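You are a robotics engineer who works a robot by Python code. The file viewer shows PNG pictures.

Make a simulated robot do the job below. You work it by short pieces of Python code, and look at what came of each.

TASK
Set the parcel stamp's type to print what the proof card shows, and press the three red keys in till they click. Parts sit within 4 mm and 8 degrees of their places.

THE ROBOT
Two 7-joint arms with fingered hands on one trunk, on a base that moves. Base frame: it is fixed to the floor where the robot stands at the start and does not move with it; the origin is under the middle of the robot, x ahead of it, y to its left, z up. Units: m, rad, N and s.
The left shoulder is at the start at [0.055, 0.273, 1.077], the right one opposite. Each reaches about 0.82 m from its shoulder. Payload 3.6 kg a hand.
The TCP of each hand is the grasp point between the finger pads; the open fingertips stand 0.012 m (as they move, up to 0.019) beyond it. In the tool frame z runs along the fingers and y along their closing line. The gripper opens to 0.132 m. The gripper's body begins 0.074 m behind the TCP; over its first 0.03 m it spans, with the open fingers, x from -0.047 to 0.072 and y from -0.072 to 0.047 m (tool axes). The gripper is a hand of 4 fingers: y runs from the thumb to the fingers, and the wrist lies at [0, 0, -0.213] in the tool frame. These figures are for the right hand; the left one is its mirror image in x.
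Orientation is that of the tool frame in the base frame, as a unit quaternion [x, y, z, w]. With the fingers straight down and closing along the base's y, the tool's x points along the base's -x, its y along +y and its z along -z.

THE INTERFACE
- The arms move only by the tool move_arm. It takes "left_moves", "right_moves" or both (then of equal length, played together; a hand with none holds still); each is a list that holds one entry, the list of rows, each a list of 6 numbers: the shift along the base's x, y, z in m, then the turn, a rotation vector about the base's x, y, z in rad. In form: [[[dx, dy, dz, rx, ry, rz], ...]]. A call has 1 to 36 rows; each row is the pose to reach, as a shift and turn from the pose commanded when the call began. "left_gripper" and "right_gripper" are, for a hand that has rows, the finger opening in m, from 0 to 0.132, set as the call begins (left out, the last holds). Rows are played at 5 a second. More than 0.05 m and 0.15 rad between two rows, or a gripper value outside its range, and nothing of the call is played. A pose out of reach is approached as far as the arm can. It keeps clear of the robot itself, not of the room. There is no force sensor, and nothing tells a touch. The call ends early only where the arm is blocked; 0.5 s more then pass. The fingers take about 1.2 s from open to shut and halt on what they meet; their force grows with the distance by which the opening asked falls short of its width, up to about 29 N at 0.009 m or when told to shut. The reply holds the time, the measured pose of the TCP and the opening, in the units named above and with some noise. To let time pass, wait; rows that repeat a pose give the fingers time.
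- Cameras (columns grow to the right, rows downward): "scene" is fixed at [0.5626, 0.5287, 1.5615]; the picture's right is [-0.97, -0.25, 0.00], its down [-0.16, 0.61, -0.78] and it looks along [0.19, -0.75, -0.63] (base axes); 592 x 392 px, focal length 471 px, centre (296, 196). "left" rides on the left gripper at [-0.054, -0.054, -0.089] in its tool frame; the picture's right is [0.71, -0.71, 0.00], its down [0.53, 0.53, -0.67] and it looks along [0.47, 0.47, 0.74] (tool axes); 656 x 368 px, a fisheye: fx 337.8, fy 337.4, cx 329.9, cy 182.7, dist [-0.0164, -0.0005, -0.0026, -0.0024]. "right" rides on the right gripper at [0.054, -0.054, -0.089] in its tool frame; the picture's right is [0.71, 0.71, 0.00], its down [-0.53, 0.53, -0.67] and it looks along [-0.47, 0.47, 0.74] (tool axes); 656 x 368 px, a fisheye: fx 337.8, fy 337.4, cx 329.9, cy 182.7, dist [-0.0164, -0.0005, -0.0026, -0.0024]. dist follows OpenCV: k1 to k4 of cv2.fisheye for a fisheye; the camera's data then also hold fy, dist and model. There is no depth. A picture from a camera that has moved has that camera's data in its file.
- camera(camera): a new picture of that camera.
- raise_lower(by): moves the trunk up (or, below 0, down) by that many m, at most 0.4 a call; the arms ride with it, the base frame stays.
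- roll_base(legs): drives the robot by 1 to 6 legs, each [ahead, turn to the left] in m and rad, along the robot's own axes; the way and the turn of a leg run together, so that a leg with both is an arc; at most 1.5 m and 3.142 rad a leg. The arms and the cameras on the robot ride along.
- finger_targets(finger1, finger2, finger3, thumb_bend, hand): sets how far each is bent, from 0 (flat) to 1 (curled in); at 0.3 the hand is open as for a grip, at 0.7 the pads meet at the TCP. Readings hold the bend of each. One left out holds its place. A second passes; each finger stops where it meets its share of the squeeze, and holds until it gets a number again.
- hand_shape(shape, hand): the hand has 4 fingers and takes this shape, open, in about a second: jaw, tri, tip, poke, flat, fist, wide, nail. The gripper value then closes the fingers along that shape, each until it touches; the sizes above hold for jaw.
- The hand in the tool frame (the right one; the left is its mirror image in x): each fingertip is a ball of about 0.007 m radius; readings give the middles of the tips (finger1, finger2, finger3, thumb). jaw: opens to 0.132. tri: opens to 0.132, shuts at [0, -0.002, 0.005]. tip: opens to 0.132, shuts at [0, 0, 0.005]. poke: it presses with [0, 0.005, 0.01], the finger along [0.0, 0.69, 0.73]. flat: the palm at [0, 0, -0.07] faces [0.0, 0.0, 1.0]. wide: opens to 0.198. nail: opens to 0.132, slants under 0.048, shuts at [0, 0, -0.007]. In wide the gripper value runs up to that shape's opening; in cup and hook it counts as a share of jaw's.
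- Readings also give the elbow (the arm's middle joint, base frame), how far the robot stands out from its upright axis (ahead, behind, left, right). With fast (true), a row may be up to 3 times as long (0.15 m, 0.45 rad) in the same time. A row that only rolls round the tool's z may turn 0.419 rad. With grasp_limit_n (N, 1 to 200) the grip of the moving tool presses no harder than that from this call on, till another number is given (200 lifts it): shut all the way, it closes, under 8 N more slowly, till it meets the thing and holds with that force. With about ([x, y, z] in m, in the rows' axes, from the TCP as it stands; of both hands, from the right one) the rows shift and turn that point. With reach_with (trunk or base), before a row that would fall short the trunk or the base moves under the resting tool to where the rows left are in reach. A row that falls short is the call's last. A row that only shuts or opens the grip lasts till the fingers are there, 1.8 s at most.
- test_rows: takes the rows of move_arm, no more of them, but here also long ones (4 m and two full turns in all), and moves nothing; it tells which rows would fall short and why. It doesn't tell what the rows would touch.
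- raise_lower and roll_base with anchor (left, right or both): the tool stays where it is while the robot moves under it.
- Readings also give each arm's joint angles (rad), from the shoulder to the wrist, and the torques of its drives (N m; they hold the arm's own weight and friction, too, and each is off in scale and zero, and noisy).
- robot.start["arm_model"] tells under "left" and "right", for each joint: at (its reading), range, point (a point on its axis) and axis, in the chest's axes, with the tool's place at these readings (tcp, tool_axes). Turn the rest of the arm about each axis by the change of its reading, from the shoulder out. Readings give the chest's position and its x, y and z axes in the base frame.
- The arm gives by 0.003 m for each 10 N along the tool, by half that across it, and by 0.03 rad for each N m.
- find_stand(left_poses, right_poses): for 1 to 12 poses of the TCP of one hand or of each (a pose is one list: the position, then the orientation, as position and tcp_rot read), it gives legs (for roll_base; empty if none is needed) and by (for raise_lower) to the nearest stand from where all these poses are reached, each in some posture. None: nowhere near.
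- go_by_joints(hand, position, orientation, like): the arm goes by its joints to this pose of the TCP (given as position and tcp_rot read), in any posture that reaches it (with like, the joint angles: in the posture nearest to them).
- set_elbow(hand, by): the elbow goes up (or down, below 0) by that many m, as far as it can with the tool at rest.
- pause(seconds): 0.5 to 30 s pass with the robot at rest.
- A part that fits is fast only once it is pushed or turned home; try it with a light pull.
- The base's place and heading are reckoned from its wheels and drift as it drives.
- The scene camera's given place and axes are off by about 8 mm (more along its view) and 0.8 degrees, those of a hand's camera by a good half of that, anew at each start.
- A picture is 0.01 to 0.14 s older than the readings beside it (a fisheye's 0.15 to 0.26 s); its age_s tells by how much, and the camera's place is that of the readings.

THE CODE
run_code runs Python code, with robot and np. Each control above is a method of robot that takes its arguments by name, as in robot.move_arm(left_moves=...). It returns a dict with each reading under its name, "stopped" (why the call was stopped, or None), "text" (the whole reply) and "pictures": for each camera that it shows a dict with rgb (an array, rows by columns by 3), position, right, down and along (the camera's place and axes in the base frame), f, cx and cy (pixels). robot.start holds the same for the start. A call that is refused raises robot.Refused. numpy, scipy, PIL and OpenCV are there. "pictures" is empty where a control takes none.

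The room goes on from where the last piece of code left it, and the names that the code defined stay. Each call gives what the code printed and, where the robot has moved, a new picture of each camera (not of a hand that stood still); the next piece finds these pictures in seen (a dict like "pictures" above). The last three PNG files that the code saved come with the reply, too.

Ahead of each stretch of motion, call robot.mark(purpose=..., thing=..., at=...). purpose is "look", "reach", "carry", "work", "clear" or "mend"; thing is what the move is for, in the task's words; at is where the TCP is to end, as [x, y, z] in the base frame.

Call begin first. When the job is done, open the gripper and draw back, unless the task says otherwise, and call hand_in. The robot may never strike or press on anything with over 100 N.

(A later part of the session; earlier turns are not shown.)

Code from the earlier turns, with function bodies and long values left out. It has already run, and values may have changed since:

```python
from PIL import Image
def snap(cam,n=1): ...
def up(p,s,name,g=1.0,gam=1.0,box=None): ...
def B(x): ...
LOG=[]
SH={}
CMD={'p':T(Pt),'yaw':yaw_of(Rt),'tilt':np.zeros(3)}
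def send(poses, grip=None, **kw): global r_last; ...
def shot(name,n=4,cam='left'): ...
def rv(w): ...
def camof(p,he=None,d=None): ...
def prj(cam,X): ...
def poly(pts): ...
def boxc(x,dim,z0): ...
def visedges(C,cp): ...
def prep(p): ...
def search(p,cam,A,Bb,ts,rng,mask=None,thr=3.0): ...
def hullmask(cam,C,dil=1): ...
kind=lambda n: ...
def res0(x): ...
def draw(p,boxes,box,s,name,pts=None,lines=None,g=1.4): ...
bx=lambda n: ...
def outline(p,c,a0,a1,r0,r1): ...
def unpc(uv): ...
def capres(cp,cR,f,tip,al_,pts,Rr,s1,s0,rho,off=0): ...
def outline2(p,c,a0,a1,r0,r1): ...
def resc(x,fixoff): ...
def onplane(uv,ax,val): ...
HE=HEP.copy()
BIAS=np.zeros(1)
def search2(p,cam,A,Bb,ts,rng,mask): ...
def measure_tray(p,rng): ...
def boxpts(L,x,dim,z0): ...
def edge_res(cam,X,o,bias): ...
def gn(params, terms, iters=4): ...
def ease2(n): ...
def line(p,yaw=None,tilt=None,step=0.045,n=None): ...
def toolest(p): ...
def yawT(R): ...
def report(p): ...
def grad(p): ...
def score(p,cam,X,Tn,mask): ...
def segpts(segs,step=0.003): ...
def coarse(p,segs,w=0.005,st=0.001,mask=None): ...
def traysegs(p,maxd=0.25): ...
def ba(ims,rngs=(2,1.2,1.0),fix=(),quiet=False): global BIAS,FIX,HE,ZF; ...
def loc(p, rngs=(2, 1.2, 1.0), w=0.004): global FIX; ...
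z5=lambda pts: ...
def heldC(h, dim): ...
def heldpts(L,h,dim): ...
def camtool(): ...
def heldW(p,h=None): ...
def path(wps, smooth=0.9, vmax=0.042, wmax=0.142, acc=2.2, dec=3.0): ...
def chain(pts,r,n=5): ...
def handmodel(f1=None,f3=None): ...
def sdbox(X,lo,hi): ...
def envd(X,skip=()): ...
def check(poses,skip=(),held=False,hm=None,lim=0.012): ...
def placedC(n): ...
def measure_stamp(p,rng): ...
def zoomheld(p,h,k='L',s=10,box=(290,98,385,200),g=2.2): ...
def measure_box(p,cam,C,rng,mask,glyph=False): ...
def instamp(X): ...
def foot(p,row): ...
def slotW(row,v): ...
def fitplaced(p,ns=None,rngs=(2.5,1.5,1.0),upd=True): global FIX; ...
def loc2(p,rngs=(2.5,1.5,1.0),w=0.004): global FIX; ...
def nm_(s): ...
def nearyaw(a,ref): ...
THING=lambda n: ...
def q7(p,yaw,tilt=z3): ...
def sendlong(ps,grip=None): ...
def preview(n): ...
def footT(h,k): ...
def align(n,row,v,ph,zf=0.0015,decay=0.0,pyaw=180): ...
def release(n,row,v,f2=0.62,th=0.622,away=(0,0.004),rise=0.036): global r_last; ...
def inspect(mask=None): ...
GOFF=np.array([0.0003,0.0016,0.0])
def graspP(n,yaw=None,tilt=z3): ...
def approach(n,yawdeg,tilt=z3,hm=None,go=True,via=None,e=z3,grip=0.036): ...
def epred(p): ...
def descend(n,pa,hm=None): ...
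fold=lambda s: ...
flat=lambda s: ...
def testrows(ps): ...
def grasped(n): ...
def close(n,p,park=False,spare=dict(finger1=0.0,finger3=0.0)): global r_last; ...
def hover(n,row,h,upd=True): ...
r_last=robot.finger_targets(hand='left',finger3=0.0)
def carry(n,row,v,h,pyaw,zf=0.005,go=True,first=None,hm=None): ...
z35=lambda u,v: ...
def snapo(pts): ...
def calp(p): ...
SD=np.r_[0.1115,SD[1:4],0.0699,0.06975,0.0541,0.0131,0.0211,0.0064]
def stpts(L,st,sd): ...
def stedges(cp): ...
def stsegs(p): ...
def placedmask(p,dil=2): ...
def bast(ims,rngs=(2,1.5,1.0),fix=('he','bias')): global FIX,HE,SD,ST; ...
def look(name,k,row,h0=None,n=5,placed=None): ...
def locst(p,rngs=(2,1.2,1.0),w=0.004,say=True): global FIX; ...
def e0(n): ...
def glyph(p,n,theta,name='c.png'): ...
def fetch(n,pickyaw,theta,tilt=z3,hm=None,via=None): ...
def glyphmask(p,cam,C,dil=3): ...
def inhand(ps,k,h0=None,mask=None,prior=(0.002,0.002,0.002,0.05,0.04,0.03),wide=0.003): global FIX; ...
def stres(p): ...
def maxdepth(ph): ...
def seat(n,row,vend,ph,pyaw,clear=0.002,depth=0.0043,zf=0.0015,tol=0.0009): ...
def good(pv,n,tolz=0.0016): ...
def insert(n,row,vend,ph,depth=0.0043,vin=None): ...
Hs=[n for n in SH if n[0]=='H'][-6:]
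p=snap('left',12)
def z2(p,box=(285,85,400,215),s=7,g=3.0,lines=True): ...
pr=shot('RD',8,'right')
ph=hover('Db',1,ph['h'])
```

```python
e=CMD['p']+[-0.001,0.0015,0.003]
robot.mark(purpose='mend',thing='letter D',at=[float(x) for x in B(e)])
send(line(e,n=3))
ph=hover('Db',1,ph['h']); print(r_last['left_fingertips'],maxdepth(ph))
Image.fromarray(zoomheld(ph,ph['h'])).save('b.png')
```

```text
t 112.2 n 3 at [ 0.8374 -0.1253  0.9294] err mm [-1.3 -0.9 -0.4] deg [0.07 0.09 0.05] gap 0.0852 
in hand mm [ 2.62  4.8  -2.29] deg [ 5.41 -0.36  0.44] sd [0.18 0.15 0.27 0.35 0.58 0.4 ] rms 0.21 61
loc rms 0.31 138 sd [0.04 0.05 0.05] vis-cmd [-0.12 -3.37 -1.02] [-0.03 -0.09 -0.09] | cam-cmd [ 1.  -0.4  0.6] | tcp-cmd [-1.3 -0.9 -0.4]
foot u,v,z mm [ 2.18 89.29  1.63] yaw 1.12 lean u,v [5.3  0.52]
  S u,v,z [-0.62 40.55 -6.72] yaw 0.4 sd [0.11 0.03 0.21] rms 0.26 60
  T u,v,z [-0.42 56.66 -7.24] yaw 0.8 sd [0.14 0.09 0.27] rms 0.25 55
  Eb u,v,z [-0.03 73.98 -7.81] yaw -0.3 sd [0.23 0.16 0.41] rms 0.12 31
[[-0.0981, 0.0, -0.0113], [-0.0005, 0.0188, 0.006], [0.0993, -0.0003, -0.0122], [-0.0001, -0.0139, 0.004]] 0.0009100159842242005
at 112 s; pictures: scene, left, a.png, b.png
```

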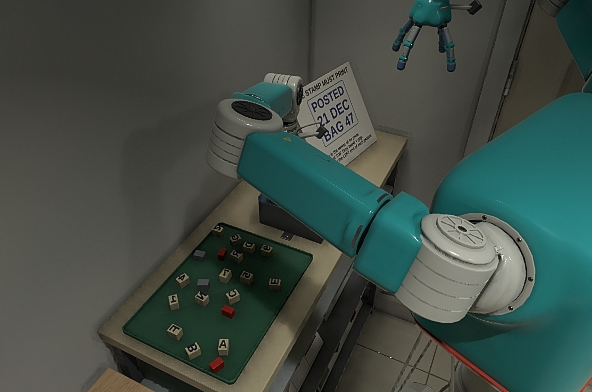

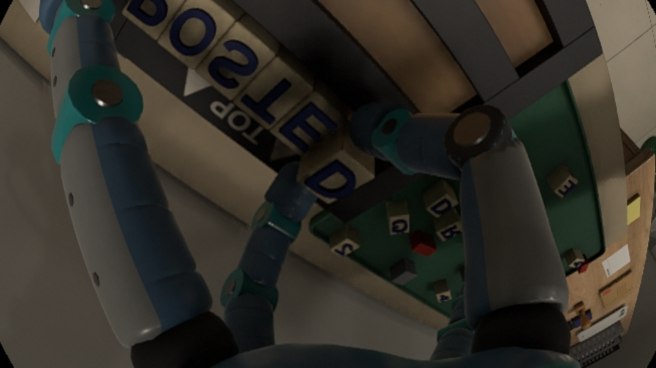

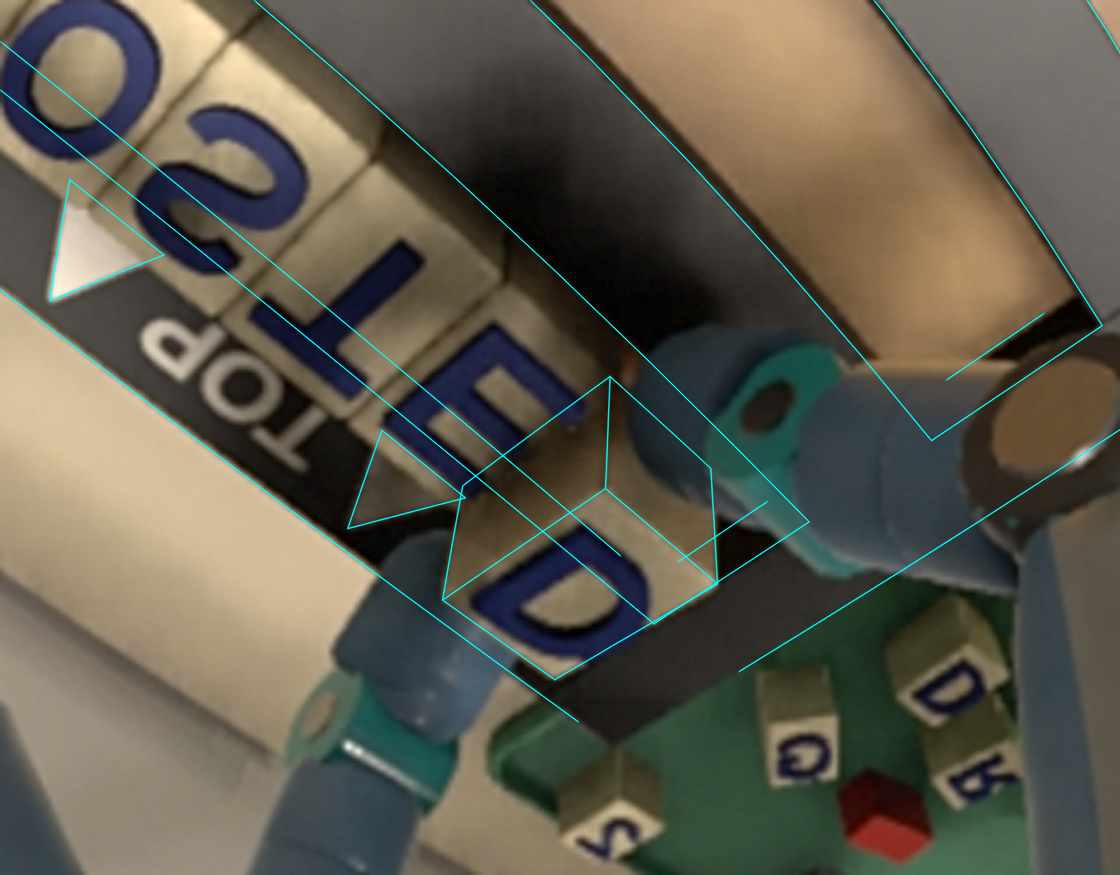

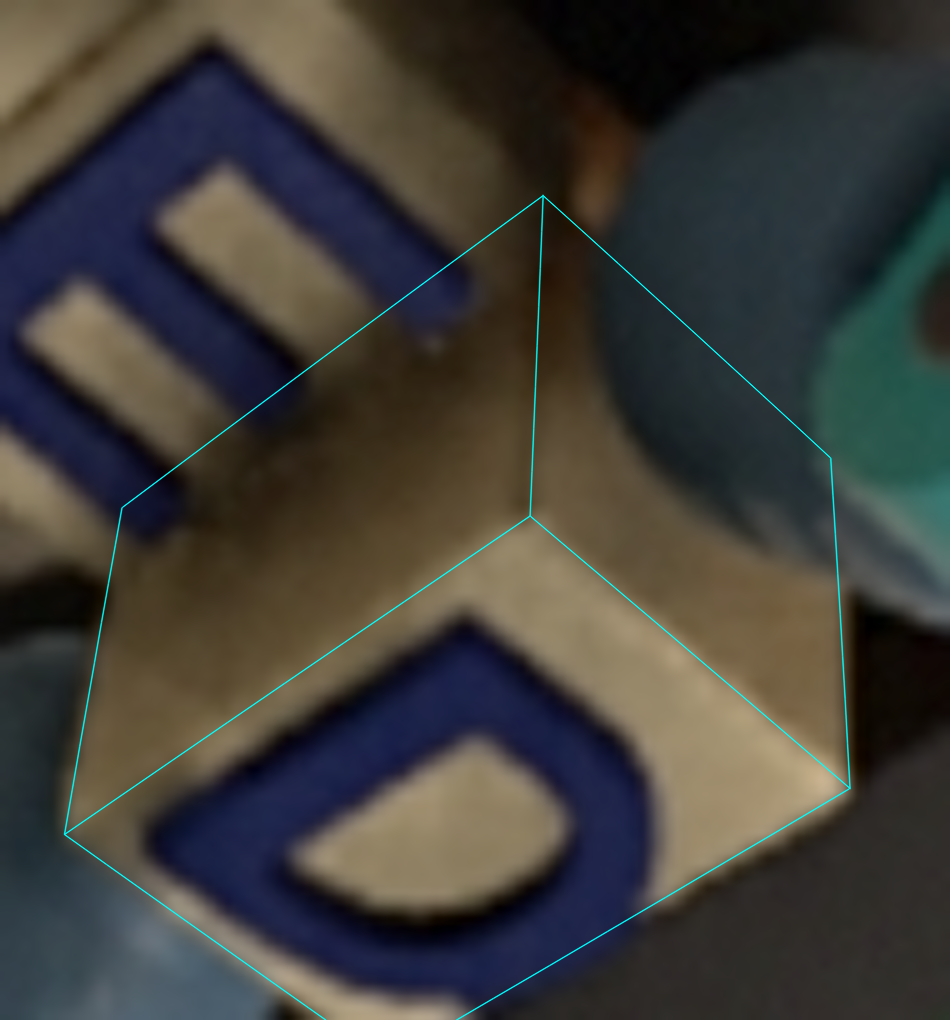

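```python
e=CMD['p']+[-0.0027,0.0008,0.0]
send(line(e,CMD['yaw']-np.radians(0.8),n=3))
ph=hover('Db',1,ph['h']); print(r_last['left_fingertips'],maxdepth(ph))
print(np.round((instamp(heldW(ph)[:4])-[0.04,-SD[0]/2,0])*1e3,2))
Image.fromarray(zoomheld(ph,ph['h'])).save('b.png')
```

```text
t 113.1 n 3 at [ 0.8359 -0.1232  0.9298] err mm [-0.   0.5  0. ] deg [0.06 0.25 0.36] gap 0.0852 
in hand mm [ 2.58  4.71 -2.52] deg [ 5.66 -1.59  0.05] sd [0.21 0.16 0.29 0.35 0.75 0.41] rms 0.23 59
loc rms 0.28 132 sd [0.04 0.06 0.05] vis-cmd [-0.69 -2.43 -0.52] [ 0.02 -0.07  0.17] | cam-cmd [-0.5 -1.  -0.6] | tcp-cmd [-0.   0.5  0. ]
foot u,v,z mm [-1.23 90.58  2.38] yaw 0.91 lean u,v [5.55 1.67]
  T u,v,z [-0.54 56.57 -6.98] yaw 0.7 sd [0.17 0.09 0.31] rms 0.25 50
  Eb u,v,z [-0.24 73.85 -7.51] yaw -0.1 sd [0.19 0.13 0.35] rms 0.2 36
[[-0.0981, 0.0, -0.0113], [-0.0005, 0.0188, 0.006], [0.0993, -0.0003, -0.0122], [-0.0001, -0.0139, 0.004]] 0.0006607764476849274
[[  9.38  98.62   1.11]
 [-12.13  98.28   3.22]
 [-11.84  82.53   3.65]
 [  9.67  82.88   1.55]]
at 113 s; pictures: scene, a.png, b.png
```

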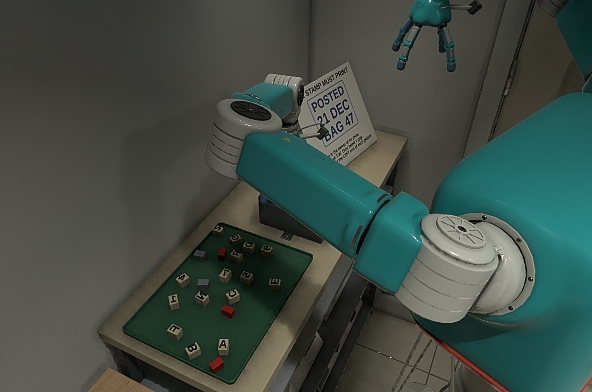

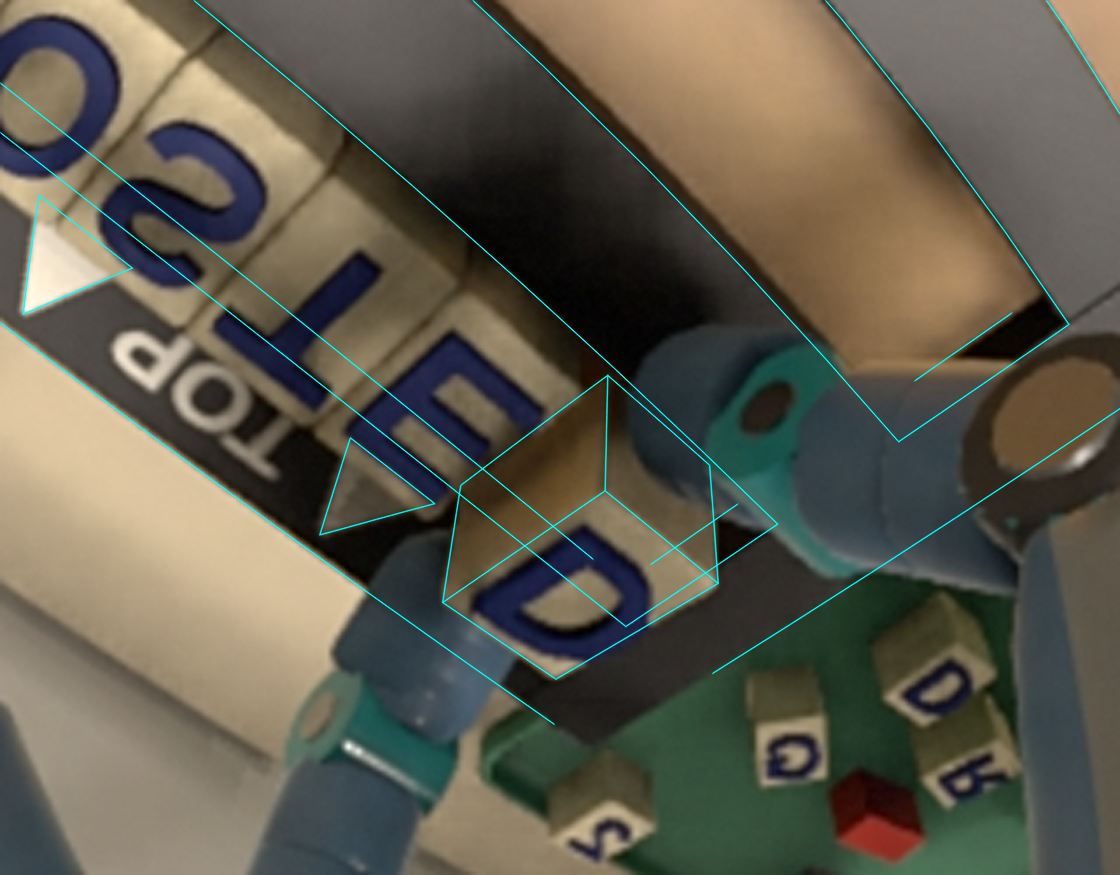

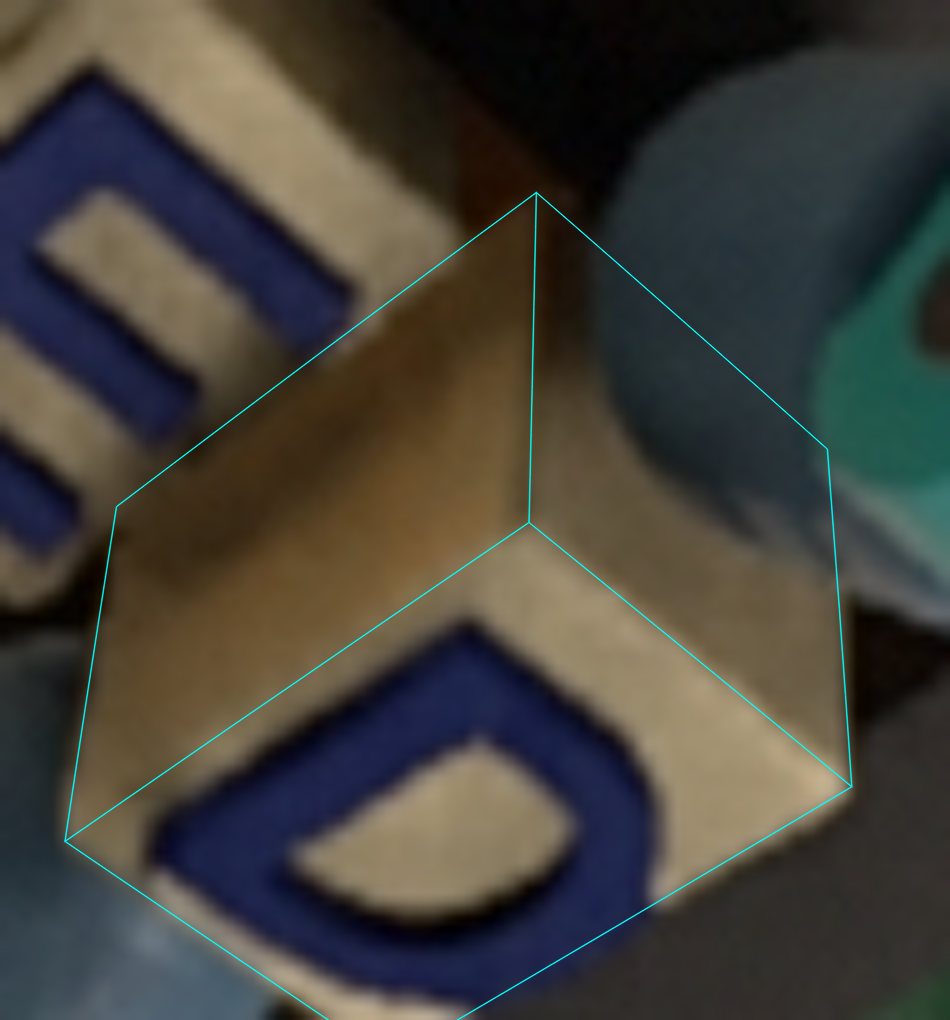

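```python
c=CMD['p'].copy(); y=CMD['yaw']-np.radians(0.5); tl=CMD['tilt']
send([(c+np.array(d)*1e-3,y,tl) for d in [(0,0,-1.8),(0.2,0,-3.0),(1.2,0,-3.2),(1.7,0,-3.3)]])
ph=hover('Db',1,ph['h']); print(r_last['left_fingertips'],maxdepth(ph))
def corners(ph,row): return np.round((instamp(heldW(ph)[:4])-[(2-row)*SD[2],-SD[0]/2,0])*1e3,2)
print(corners(ph,1))
Image.fromarray(zoomheld(ph,ph['h'])).save('b.png')
```

```text
t 114.0 n 4 at [ 0.8371 -0.1233  0.9249] err mm [-0.6  0.4 -1.6] deg [0.04 0.41 0.29] gap 0.0852 
in hand mm [ 2.63  4.7  -2.52] deg [ 5.51 -2.23  0.37] sd [0.22 0.17 0.3  0.35 0.72 0.41] rms 0.23 58
loc rms 0.3 127 sd [0.04 0.05 0.05] vis-cmd [-2.69 -2.27  0.12] [0.03 0.01 0.19] | cam-cmd [0.7 0.4 0.5] | tcp-cmd [-0.6  0.4 -1.6]
foot u,v,z mm [-1.5  90.58 -0.27] yaw 0.08 lean u,v [5.5  2.23]
  T u,v,z [-0.61 56.54 -6.89] yaw 0.5 sd [0.16 0.08 0.28] rms 0.24 60
  Eb u,v,z [-0.73 73.62 -6.76] yaw 0.1 sd [0.2  0.13 0.35] rms 0.16 33
[[-0.0981, 0.0, -0.0113], [-0.0005, 0.0188, 0.006], [0.0993, -0.0003, -0.0122], [-0.0001, -0.0139, 0.004]] 0.0006569976758081519
[[  9.22  98.46  -1.61]
 [-12.3   98.43   0.46]
 [-12.22  82.69   1.07]
 [  9.3   82.72  -1.01]]
at 114 s; pictures: scene, left, a.png, b.png
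```

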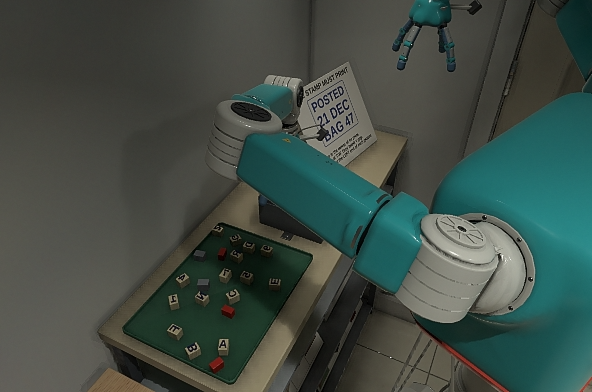

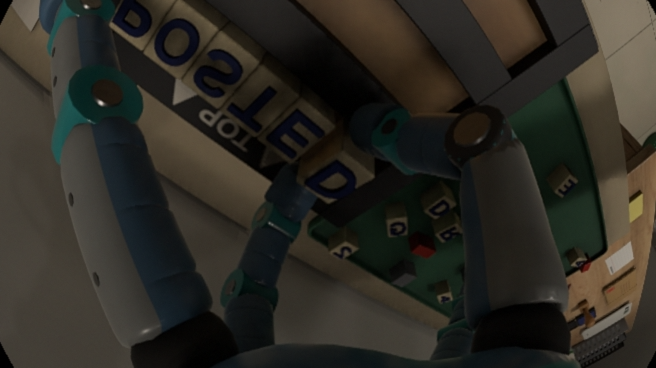

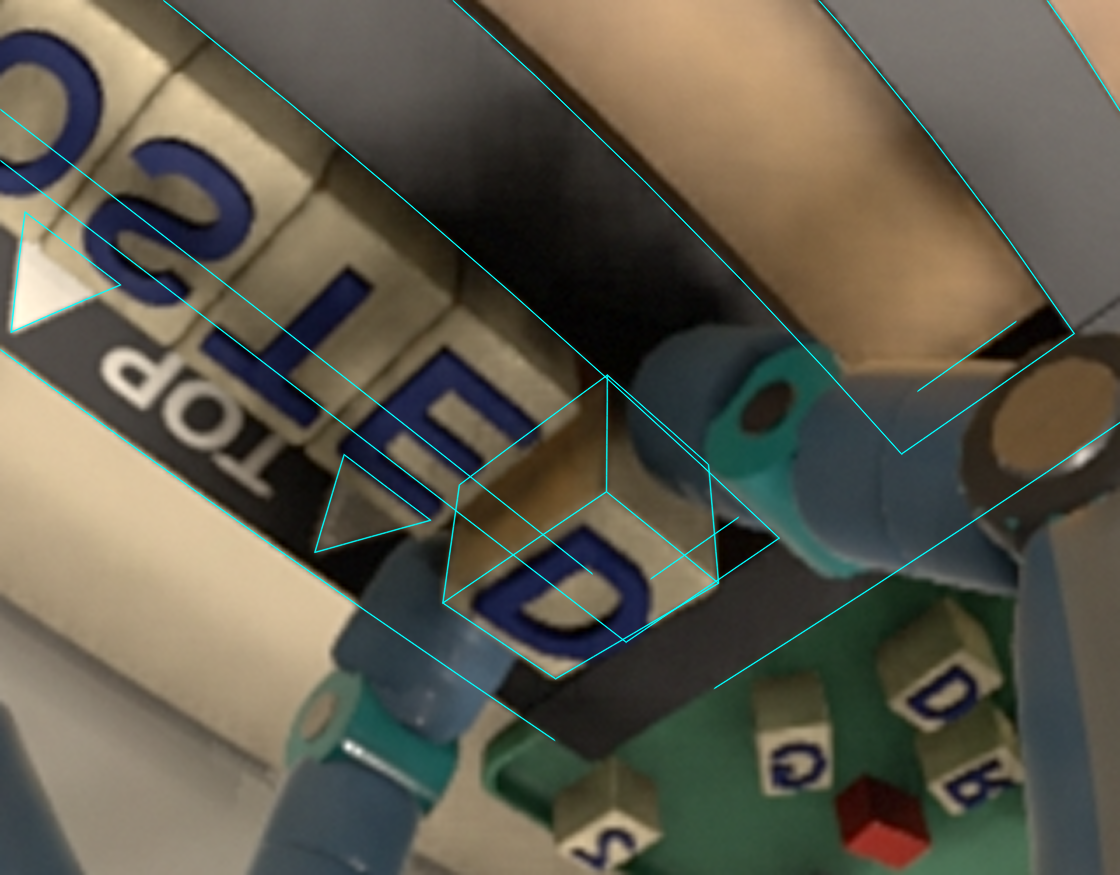

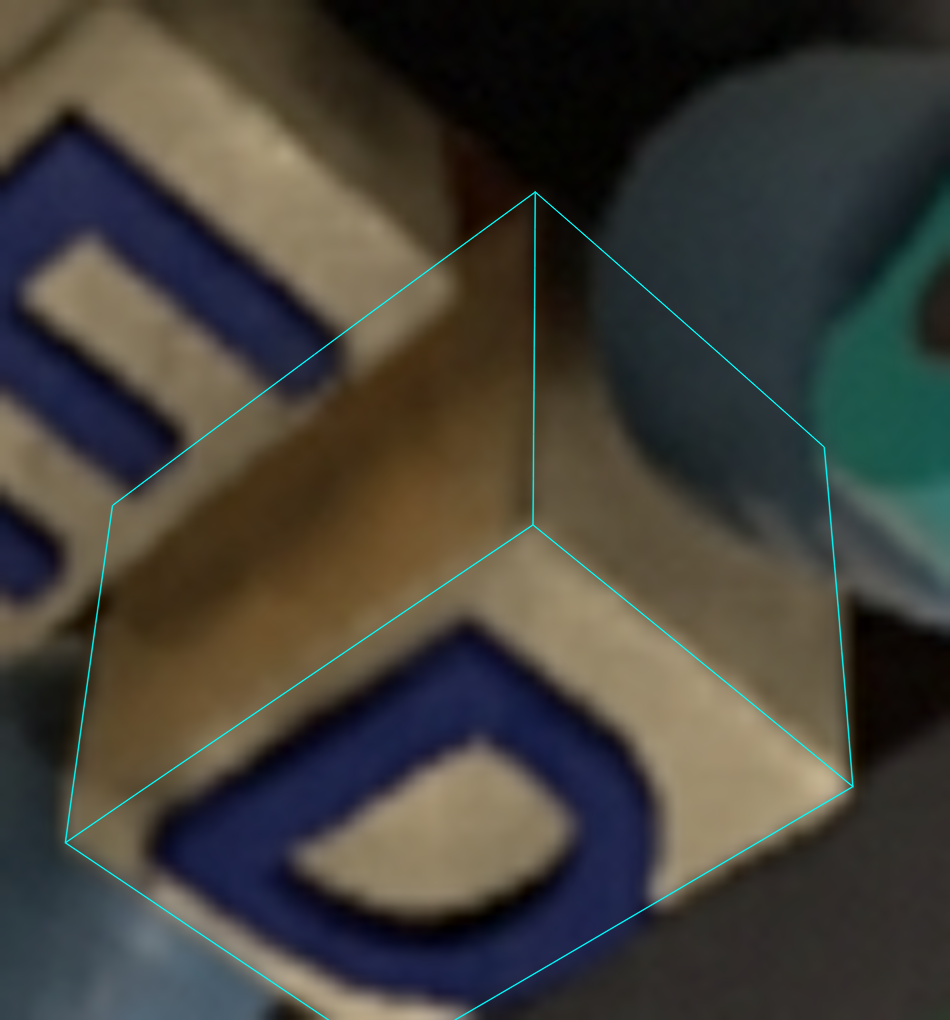

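```python
c=CMD['p'].copy(); y=CMD['yaw']; tl=CMD['tilt']
send([(c+np.array(d)*1e-3,y,tl) for d in [(1.4,0,0),(1.8,0,0),(1.8,0,-0.3)]])
ph=hover('Db',1,ph['h']); print(r_last['left_fingertips'],maxdepth(ph))
print(corners(ph,1))
Image.fromarray(zoomheld(ph,ph['h'])).save('b.png')
```

```text
t 114.9 n 3 at [ 0.8388 -0.1229  0.9263] err mm [-0.7  0.7  0.1] deg [0.04 0.41 0.29] gap 0.0852 
in hand mm [ 2.7   4.77 -2.4 ] deg [ 5.57 -1.85  0.52] sd [0.2  0.16 0.27 0.35 0.66 0.4 ] rms 0.23 55
loc rms 0.3 134 sd [0.04 0.05 0.05] vis-cmd [-1.53 -1.89  0.78] [-0.01  0.06  0.26] | cam-cmd [ 0.3 -0.2  0.2] | tcp-cmd [-0.7  0.7  0.1]
foot u,v,z mm [ 1.5  91.15 -0.05] yaw 0.01 lean u,v [5.61 1.89]
  T u,v,z [-0.45 56.61 -7.16] yaw 0.8 sd [0.13 0.07 0.25] rms 0.21 61
  Eb u,v,z [ 0.12 74.05 -8.11] yaw 0.1 sd [0.18 0.13 0.33] rms 0.24 35
[[-0.0981, 0.0, -0.0113], [-0.0005, 0.0188, 0.006], [0.0993, -0.0003, -0.0122], [-0.0001, -0.0139, 0.004]] 0.0007819033955444241
[[12.23 99.02 -1.36]
 [-9.29 99.02  0.75]
 [-9.23 83.27  1.27]
 [12.28 83.28 -0.85]]
at 115 s; pictures: scene, a.png, b.png
```

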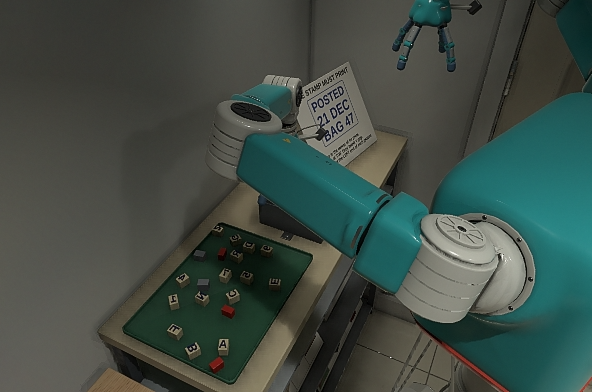

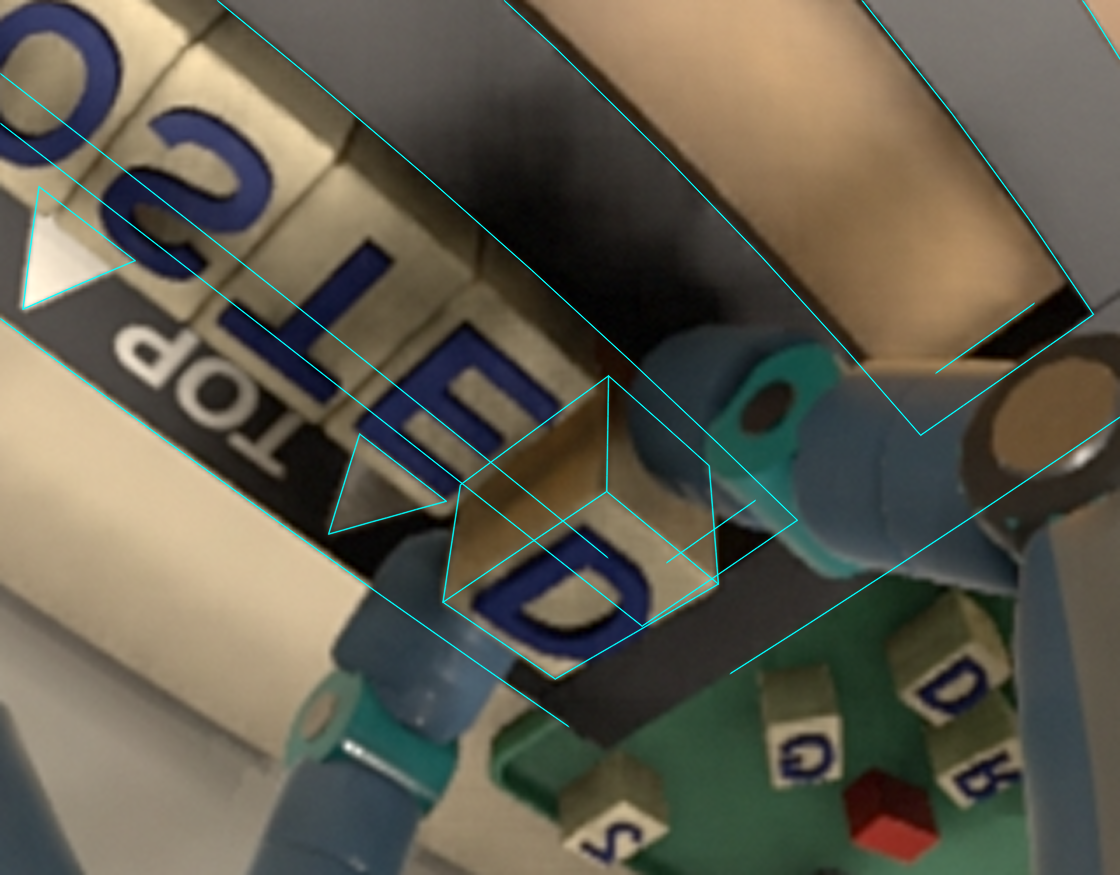

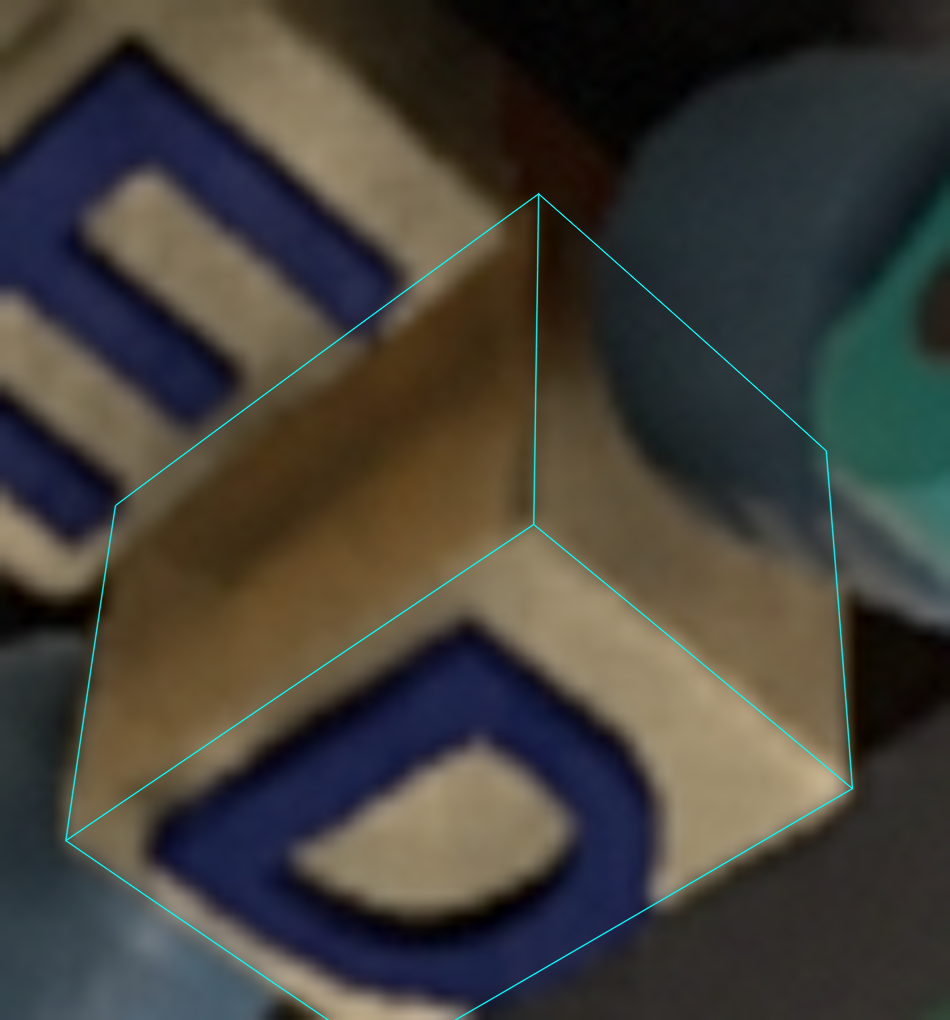

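```python
print(GOFF,BIAS,HE)
for k,p in SH.items():
    if 'h' in p and 'hk' in p:
        tp=np.array(p['read']['left_fingertips'])[[1,3]]*1e3; h=p['h']; ax=rv(h[3:])@[0,0,1]; zc=tp[:,2].mean()*1e-3
        c=h[:3]+ax*(zc-h[2])/ax[2]
        print(k,'h',np.round(h[:3]*1e3,1),np.round(np.degrees(h[3:]),1),'tips y',tp[:,1],'z',tp[:,2],'dy',round(c[1]*1e3-tp[:,1].mean(),2),'f',np.round(p['f']*1e3,1) if 'f' in p else '', 'yaw',round(float(np.degrees(p['cmd']['yaw']))))
```

```text
[0.0003 0.0016 0.    ] [0.5737] [ 0.0012  0.0079  0.0018  0.003   0.0094 -0.0108]
L7 h [0.6 2.6 0.3] [ 1.5 -0.5  0.2] tips y [ 17.  -14.1] z [4.1 4.6] dy 1.05 f 337800.0 yaw 71
M1 h [-0.1  2.2  0.7] [0.2 0.7 0.1] tips y [ 16.7 -15.1] z [5.7 5.1] dy 1.39 f 337800.0 yaw 180
M2 h [0.3 2.4 1.1] [0.1 0.3 0. ] tips y [ 16.7 -15.1] z [5.7 5.1] dy 1.54 f 337800.0 yaw 180
M3 h [-0.   2.3  0.9] [ 0.4  1.3 -0.2] tips y [ 16.7 -14.8] z [5.7 6.3] dy 1.31 f 337800.0 yaw 180
M4 h [-0.1  2.2  0.8] [ 1.4  0.6 -0.6] tips y [ 16.7 -14.8] z [5.7 6.3] dy 1.16 f 337800.0 yaw 180
G3 h [1.  1.9 1. ] [2.6 0.1 0.4] tips y [ 15.9 -15.6] z [6.1 5. ] dy 1.53 f 337800.0 yaw 79
H4 h [0.8 1.5 1.2] [-0.5  0.3  0.4] tips y [ 16.6 -16.3] z [5.4 5.8] dy 1.35 f [-1.9 26.2  4.5] yaw 180
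H5 h [0.4 1.2 0.5] [0.5 0.6 0.1] tips y [ 16.6 -16.3] z [5.4 5.8] dy 0.98 f [ 0.6 27.2  0.6] yaw 180
H6 h [1.3 2.2 1.8] [-1.4 -1.6  0.1] tips y [ 16.6 -15. ] z [5.4 4.7] dy 1.5 f [-0.7 25.8 -4.6] yaw 180
G10 h [-1.5  1.8  1.8] [ 0.3 -0.1  0.7] tips y [ 16.4 -15.1] z [5.8 5.8] dy 1.12 f 337800.0 yaw 155
H11 h [-1.8  1.4  1.3] [0.  0.7 0.5] tips y [ 15.4 -15.1] z [4.8 5.8] dy 1.29 f [ 2.9 42.9  6. ] yaw 180
H12 h [-1.8  1.4  1.2] [-0.1  0.7  0.5] tips y [ 15.4 -15.1] z [4.8 5.8] dy 1.22 f [ 0.6 42.9  2. ] yaw 181
H13 h [-1.4  1.6  1.7] [-0.1 -0.3  0.6] tips y [ 17.5 -16.2] z [6.3 5.7] dy 1.0 f [-1.  40.9 -5.4] yaw 180
G18 h [0.7 3.1 1. ] [-0.2 -5.6 -0. ] tips y [ 17.3 -15.9] z [4.9 7. ] dy 2.46 f 337800.0 yaw 274
G19 h [ 0.2  1.9 -0.1] [-0.8 -5.5 -0.3] tips y [ 15.1 -16.4] z [5.4 7.3] dy 2.65 f 337800.0 yaw 205
H20 h [ 0.2 -0.2  0.1] [-5.1 -4.9 -0.5] tips y [ 15.1 -16.4] z [5.4 7.3] dy 1.01 f [ 2.1 63.   4.7] yaw 180
H21 h [0.4 0.  0.5] [-5.6 -5.  -0.4] tips y [ 15.1 -16.4] z [5.4 7.3] dy 1.26 f [-1.2 59.7  1.8] yaw 180
H22 h [ 0.3 -0.1  0.3] [-5.4 -4.9 -0.4] tips y [ 15.1 -16.4] z [5.4 7.3] dy 1.13 f [-0.4 59.4  1.5] yaw 180
H23 h [ 0.   1.1 -0.5] [-2.4 -4.9 -1.4] tips y [ 18.9 -14.3] z [6.  5.7] dy -0.89 f [-0.1 57.7 -1.1] yaw 180
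G27 h [-0.8  2.1  1.3] [0.8 0.5 0.5] tips y [ 16.7 -15.1] z [6.3 5.3] dy 1.28 f 337800.0 yaw 155
H28 h [-1.1  1.5 -0.5] [-0.4  0.6  1.1] tips y [ 16.8 -15.1] z [5.5 5.3] dy 0.66 f [-1.9 76.  14.3] yaw 0
H29 h [-1.1  1.5 -0.5] [-0.6  0.1  1.2] tips y [ 16.8 -15.1] z [5.5 5.3] dy 0.67 f [-1.2 74.8  3.4] yaw 1
H30 h [-1.   1.5 -0.4] [-0.7 -0.1  1.4] tips y [ 16.8 -15.1] z [5.5 5.3] dy 0.73 f [-0.2 75.5  0.8] yaw 1
H31 h [-0.9  1.7 -0.5] [-0.5 -0.2  1.4] tips y [ 17.1 -15.5] z [5.3 6.5] dy 0.94 f [ 0.6 73.6 -4.1] yaw 1
G35 h [1.3 2.7 2.1] [-2.5 -0.9  0.5] tips y [ 17.  -15.1] z [6.3 4.5] dy 1.86 f 337800.0 yaw 111
H36 h [0.6 2.5 1.8] [ 0.8 -0.   0.2] tips y [ 17.  -15.1] z [6.3 4.5] dy 1.49 f [ 0.  93.2 11.9] yaw 0
H37 h [1.  2.7 2.3] [-0.  -0.9  0.6] tips y [ 17.  -15.1] z [6.3 4.5] dy 1.79 f [ 1.3 92.  -0.6] yaw 0
H38 h [1.  2.9 2.5] [ 0.1 -0.4  0.6] tips y [ 17.  -15.1] z [6.3 4.5] dy 1.93 f [ 1.  93.6 -0.3] yaw 1
H39 h [0.9 2.8 2.3] [ 0.3 -0.3  0.4] tips y [ 17.  -15.1] z [6.3 4.5] dy 1.79 f [-0.7 93.7  1.2] yaw 1
H40 h [1.4 3.6 0.6] [ 5.  -0.2  1.2] tips y [ 18.  -15.1] z [6.3 4.5] dy 1.7 f [-1.4 88.8 -1.9] yaw 1
H41 h [ 1.7  1.5 -0.4] [ 0.6 -0.3  1.7] tips y [ 17.  -16.1] z [4.7 7.1] dy 0.95 f [-0.9 89.5  2. ] yaw 1
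H42 h [ 2.9  4.5 -2.1] [ 7.6 -2.1  0.4] tips y [ 18.  -14.5] z [5.9 3.3] dy 1.84 f [ 1.9 89.4  0. ] yaw 1
H43 h [ 3.   4.5 -2. ] [ 7.9 -2.1  0.6] tips y [ 18.  -14.5] z [5.9 3.3] dy 1.87 f [ 1.9 89.5 -0.1] yaw 1
H44 h [ 2.6  4.8 -2.3] [ 5.4 -0.4  0.4] tips y [ 18.8 -13.9] z [6. 4.] dy 1.66 f [ 2.2 89.3  1.6] yaw 1
H45 h [ 2.6  4.7 -2.5] [ 5.7 -1.6  0. ] tips y [ 18.8 -13.9] z [6. 4.] dy 1.51 f [-1.2 90.6  2.4] yaw 1
H46 h [ 2.6  4.7 -2.5] [ 5.5 -2.2  0.4] tips y [ 18.8 -13.9] z [6. 4.] dy 1.52 f [-1.5 90.6 -0.3] yaw 0
H47 h [ 2.7  4.8 -2.4] [ 5.6 -1.8  0.5] tips y [ 18.8 -13.9] z [6. 4.] dy 1.6 f [ 1.5 91.1 -0. ] yaw 0
at 115 s; pictures: none, as the robot has not moved
```

```python
c=CMD['p'].copy(); y=CMD['yaw']; tl=CMD['tilt']
send([(c+np.array(d)*1e-3,y,tl) for d in [(-0.4,0,-0.8),(-0.3,0,-1.8),(-0.2,0,-2.0)]])
ph=hover('Db',1,ph['h']); print(r_last['left_fingertips'],maxdepth(ph))
print(corners(ph,1))
Image.fromarray(zoomheld(ph,ph['h'])).save('b.png')
```

```text
t 116.0 n 3 at [ 0.8398 -0.1231  0.9269] err mm [0.6 0.5 2.7] deg [-0.03  0.32  0.45] gap 0.0866 
in hand mm [3.34 1.93 0.42] deg [-2.39 -1.27 -0.47] sd [0.29 0.31 0.44 0.82 0.62 0.51] rms 0.16 41
loc rms 0.32 130 sd [0.04 0.05 0.05] vis-cmd [-0.48 -1.54  2.9 ] [-0.08  0.05  0.31] | cam-cmd [1.8 1.2 2.3] | tcp-cmd [0.6 0.5 2.7]
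foot u,v,z mm [ 1.89 92.28 -2.83] yaw 1.17 lean u,v [-2.36  1.32]
  T u,v,z [-0.36 56.63 -7.28] yaw 0.3 sd [0.14 0.08 0.27] rms 0.24 61
  Eb u,v,z [-0.04 73.97 -7.89] yaw 0.0 sd [0.19 0.13 0.34] rms 0.18 35
[[-0.0981, 0.0, -0.0113], [0.0003, 0.0162, 0.0061], [0.0993, -0.0003, -0.0122], [-0.0004, -0.0156, 0.0068]] 0.0028786654081468938
[[ 12.53 100.37  -2.57]
 [ -9.06  99.93  -3.45]
 [ -8.75  84.18  -3.08]
 [ 12.84  84.63  -2.2 ]]
at 116 s; pictures: scene, a.png, b.png
```

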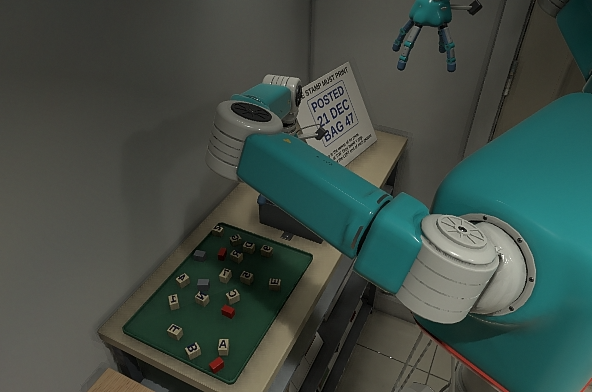

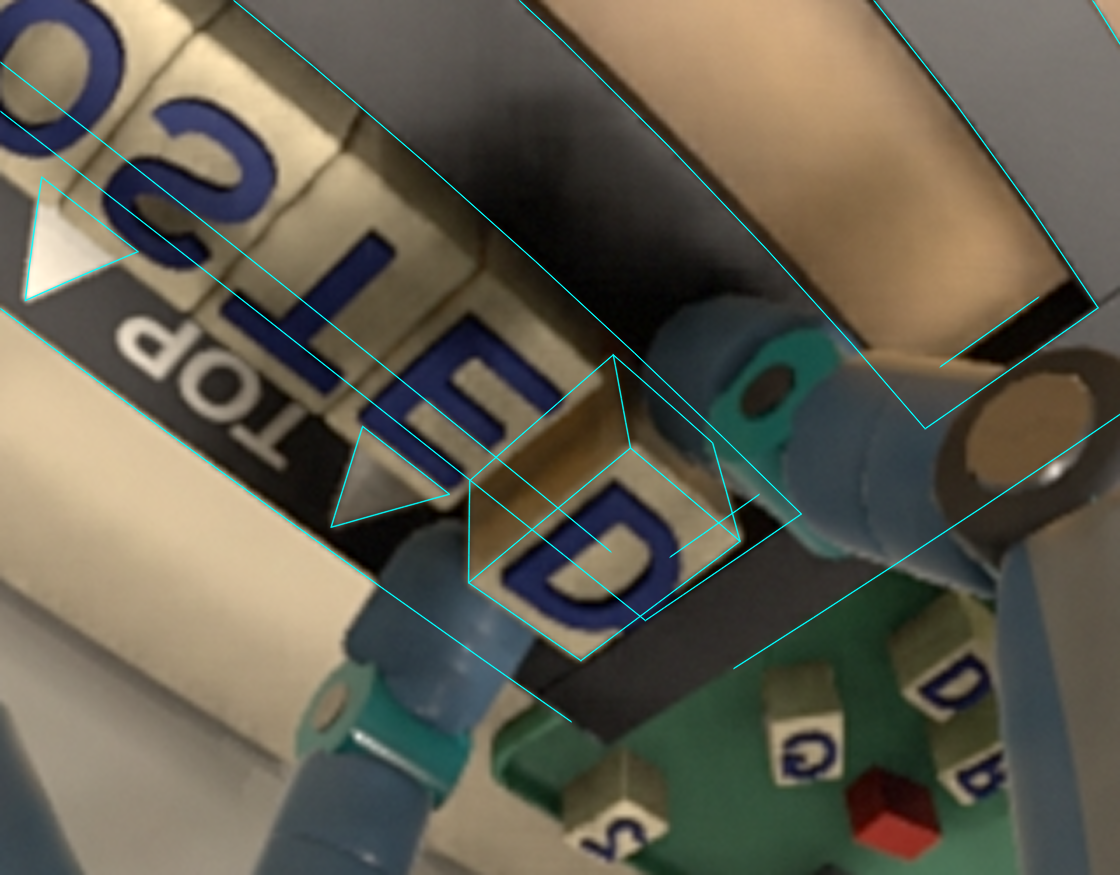

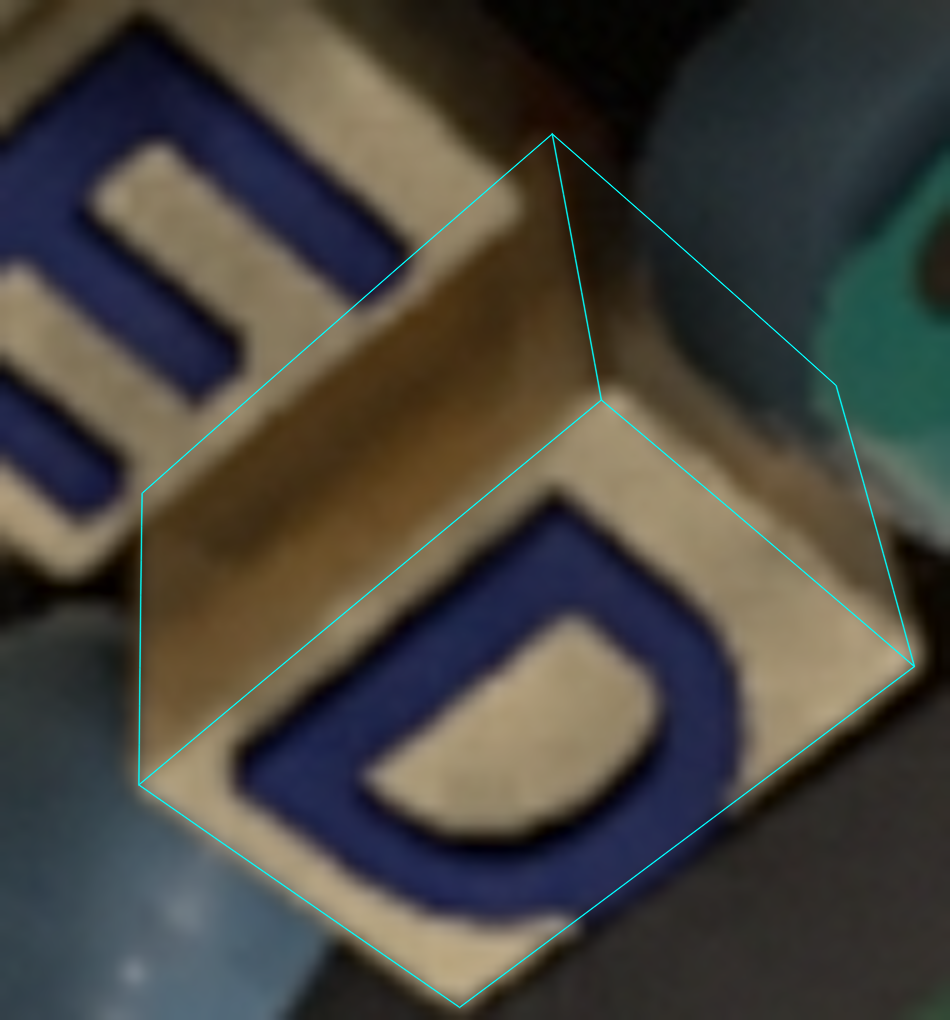

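```python
print([np.round(l[0]['left_torques'],1) if 'left_torques' in l[0] else list(l[0].keys()) for l in LOG[-5:]])
c=CMD['p'].copy(); y=CMD['yaw']-np.radians(0.8); tl=CMD['tilt']
send([(c+np.array(d)*1e-3,y,tl) for d in [(-0.8,-0.8,0.5),(-1.4,-2.0,0.8),(-1.5,-2.6,0.8)]])
ph=hover('Db',1,ph['h']); print(r_last['left_fingertips'],maxdepth(ph))
print(corners(ph,1))
Image.fromarray(zoomheld(ph,ph['h'])).save('b.png')
```

```text
[['stopped', 'text', 't', 'left_position', 'left_tcp_rot', 'left_finger_gap', 'left_shape', 'left_bend', 'left_fingertips', 'left_joint angles', 'left_joint torques', 'left_elbow', 'right_position', 'right_tcp_rot', 'right_finger_gap', 'right_shape', 'right_bend', 'right_fingertips', 'right_joint angles', 'right_joint torques', 'right_elbow', "left joints allow a turn about the tool's z of", 'trunk travel left (down, up)', 'robot x, y, heading', 'stands out', 'chest position', 'chest axes'], ['stopped', 'text', 't', 'left_position', 'left_tcp_rot', 'left_finger_gap', 'left_shape', 'left_bend', 'left_fingertips', 'left_joint angles', 'left_joint torques', 'left_elbow', 'right_position', 'right_tcp_rot', 'right_finger_gap', 'right_shape', 'right_bend', 'right_fingertips', 'right_joint angles', 'right_joint torques', 'right_elbow', "left joints allow a turn about the tool's z of", 'trunk travel left (down, up)', 'robot x, y, heading', 'stands out', 'chest position', 'chest axes'], ['stopped', 'text', 't', 'left_position', 'left_tcp_rot', 'left_finger_gap', 'left_shape', 'left_bend', 'left_fingertips', 'left_joint angles', 'left_joint torques', 'left_elbow', 'right_position', 'right_tcp_rot', 'right_finger_gap', 'right_shape', 'right_bend', 'right_fingertips', 'right_joint angles', 'right_joint torques', 'right_elbow', "left joints allow a turn about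 the tool's z of", 'trunk travel left (down, up)', 'robot x, y, heading', 'stands out', 'chest position', 'chest axes'], ['stopped', 'text', 't', 'left_position', 'left_tcp_rot', 'left_finger_gap', 'left_shape', 'left_bend', 'left_fingertips', 'left_joint angles', 'left_joint torques', 'left_elbow', 'right_position', 'right_tcp_rot', 'right_finger_gap', 'right_shape', 'right_bend', 'right_fingertips', 'right_joint angles', 'right_joint torques', 'right_elbow', "left joints allow a turn about the tool's z of", 'trunk travel left (down, up)', 'robot x, y, heading', 'stands out', 'chest position', 'chest axes'], ['stopped', 'text', 't', 'left_position', 'left_tcp_rot', 'left_finger_gap', 'left_shape', 'left_bend', 'left_fingertips', 'left_joint angles', 'left_joint torques', 'left_elbow', 'right_position', 'right_tcp_rot', 'right_finger_gap', 'right_shape', 'right_bend', 'right_fingertips', 'right_joint angles', 'right_joint torques', 'right_elbow', "left joints allow a turn about the tool's z of", 'trunk travel left (down, up)', 'robot x, y, heading', 'stands out', 'chest position', 'chest axes']]
t 117.1 n 3 at [ 0.8359 -0.1267  0.9254] err mm [-1.8 -0.5  0.4] deg [ 0.16  0.01 -0.13] gap 0.086 
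in hand mm [ 2.73  4.64 -0.64] deg [-1.   -2.55  0.88] sd [0.24 0.2  0.34 0.45 0.61 0.39] rms 0.28 52
loc rms 0.29 138 sd [0.04 0.05 0.05] vis-cmd [-1.89 -1.48  1.5 ] [ 0.07 -0.13 -0.22] | cam-cmd [-0.1  0.8  1. ] | tcp-cmd [-1.8 -0.5  0.4]
foot u,v,z mm [ 1.38 88.69 -2.33] yaw -1.51 lean u,v [-1.08  2.5 ]
  S u,v,z [-0.77 40.56 -6.61] yaw 0.3 sd [0.12 0.03 0.21] rms 0.27 64
  T u,v,z [-0.44 56.55 -7.17] yaw 0.6 sd [0.18 0.1  0.3 ] rms 0.23 54
  Eb u,v,z [-0.02 73.95 -7.82] yaw 0.1 sd [0.23 0.14 0.38] rms 0.15 30
[[-0.0981, 0.0, -0.0113], [0.0004, 0.0184, 0.0055], [0.0993, -0.0003, -0.0122], [-0.0002, -0.0138, 0.0055]] 0.0031114881589752678
[[12.4  96.27 -2.46]
 [-9.21 96.84 -2.89]
 [-9.63 81.1  -2.21]
 [11.97 80.53 -1.78]]
at 117 s; pictures: scene, left, a.png, b.png
```

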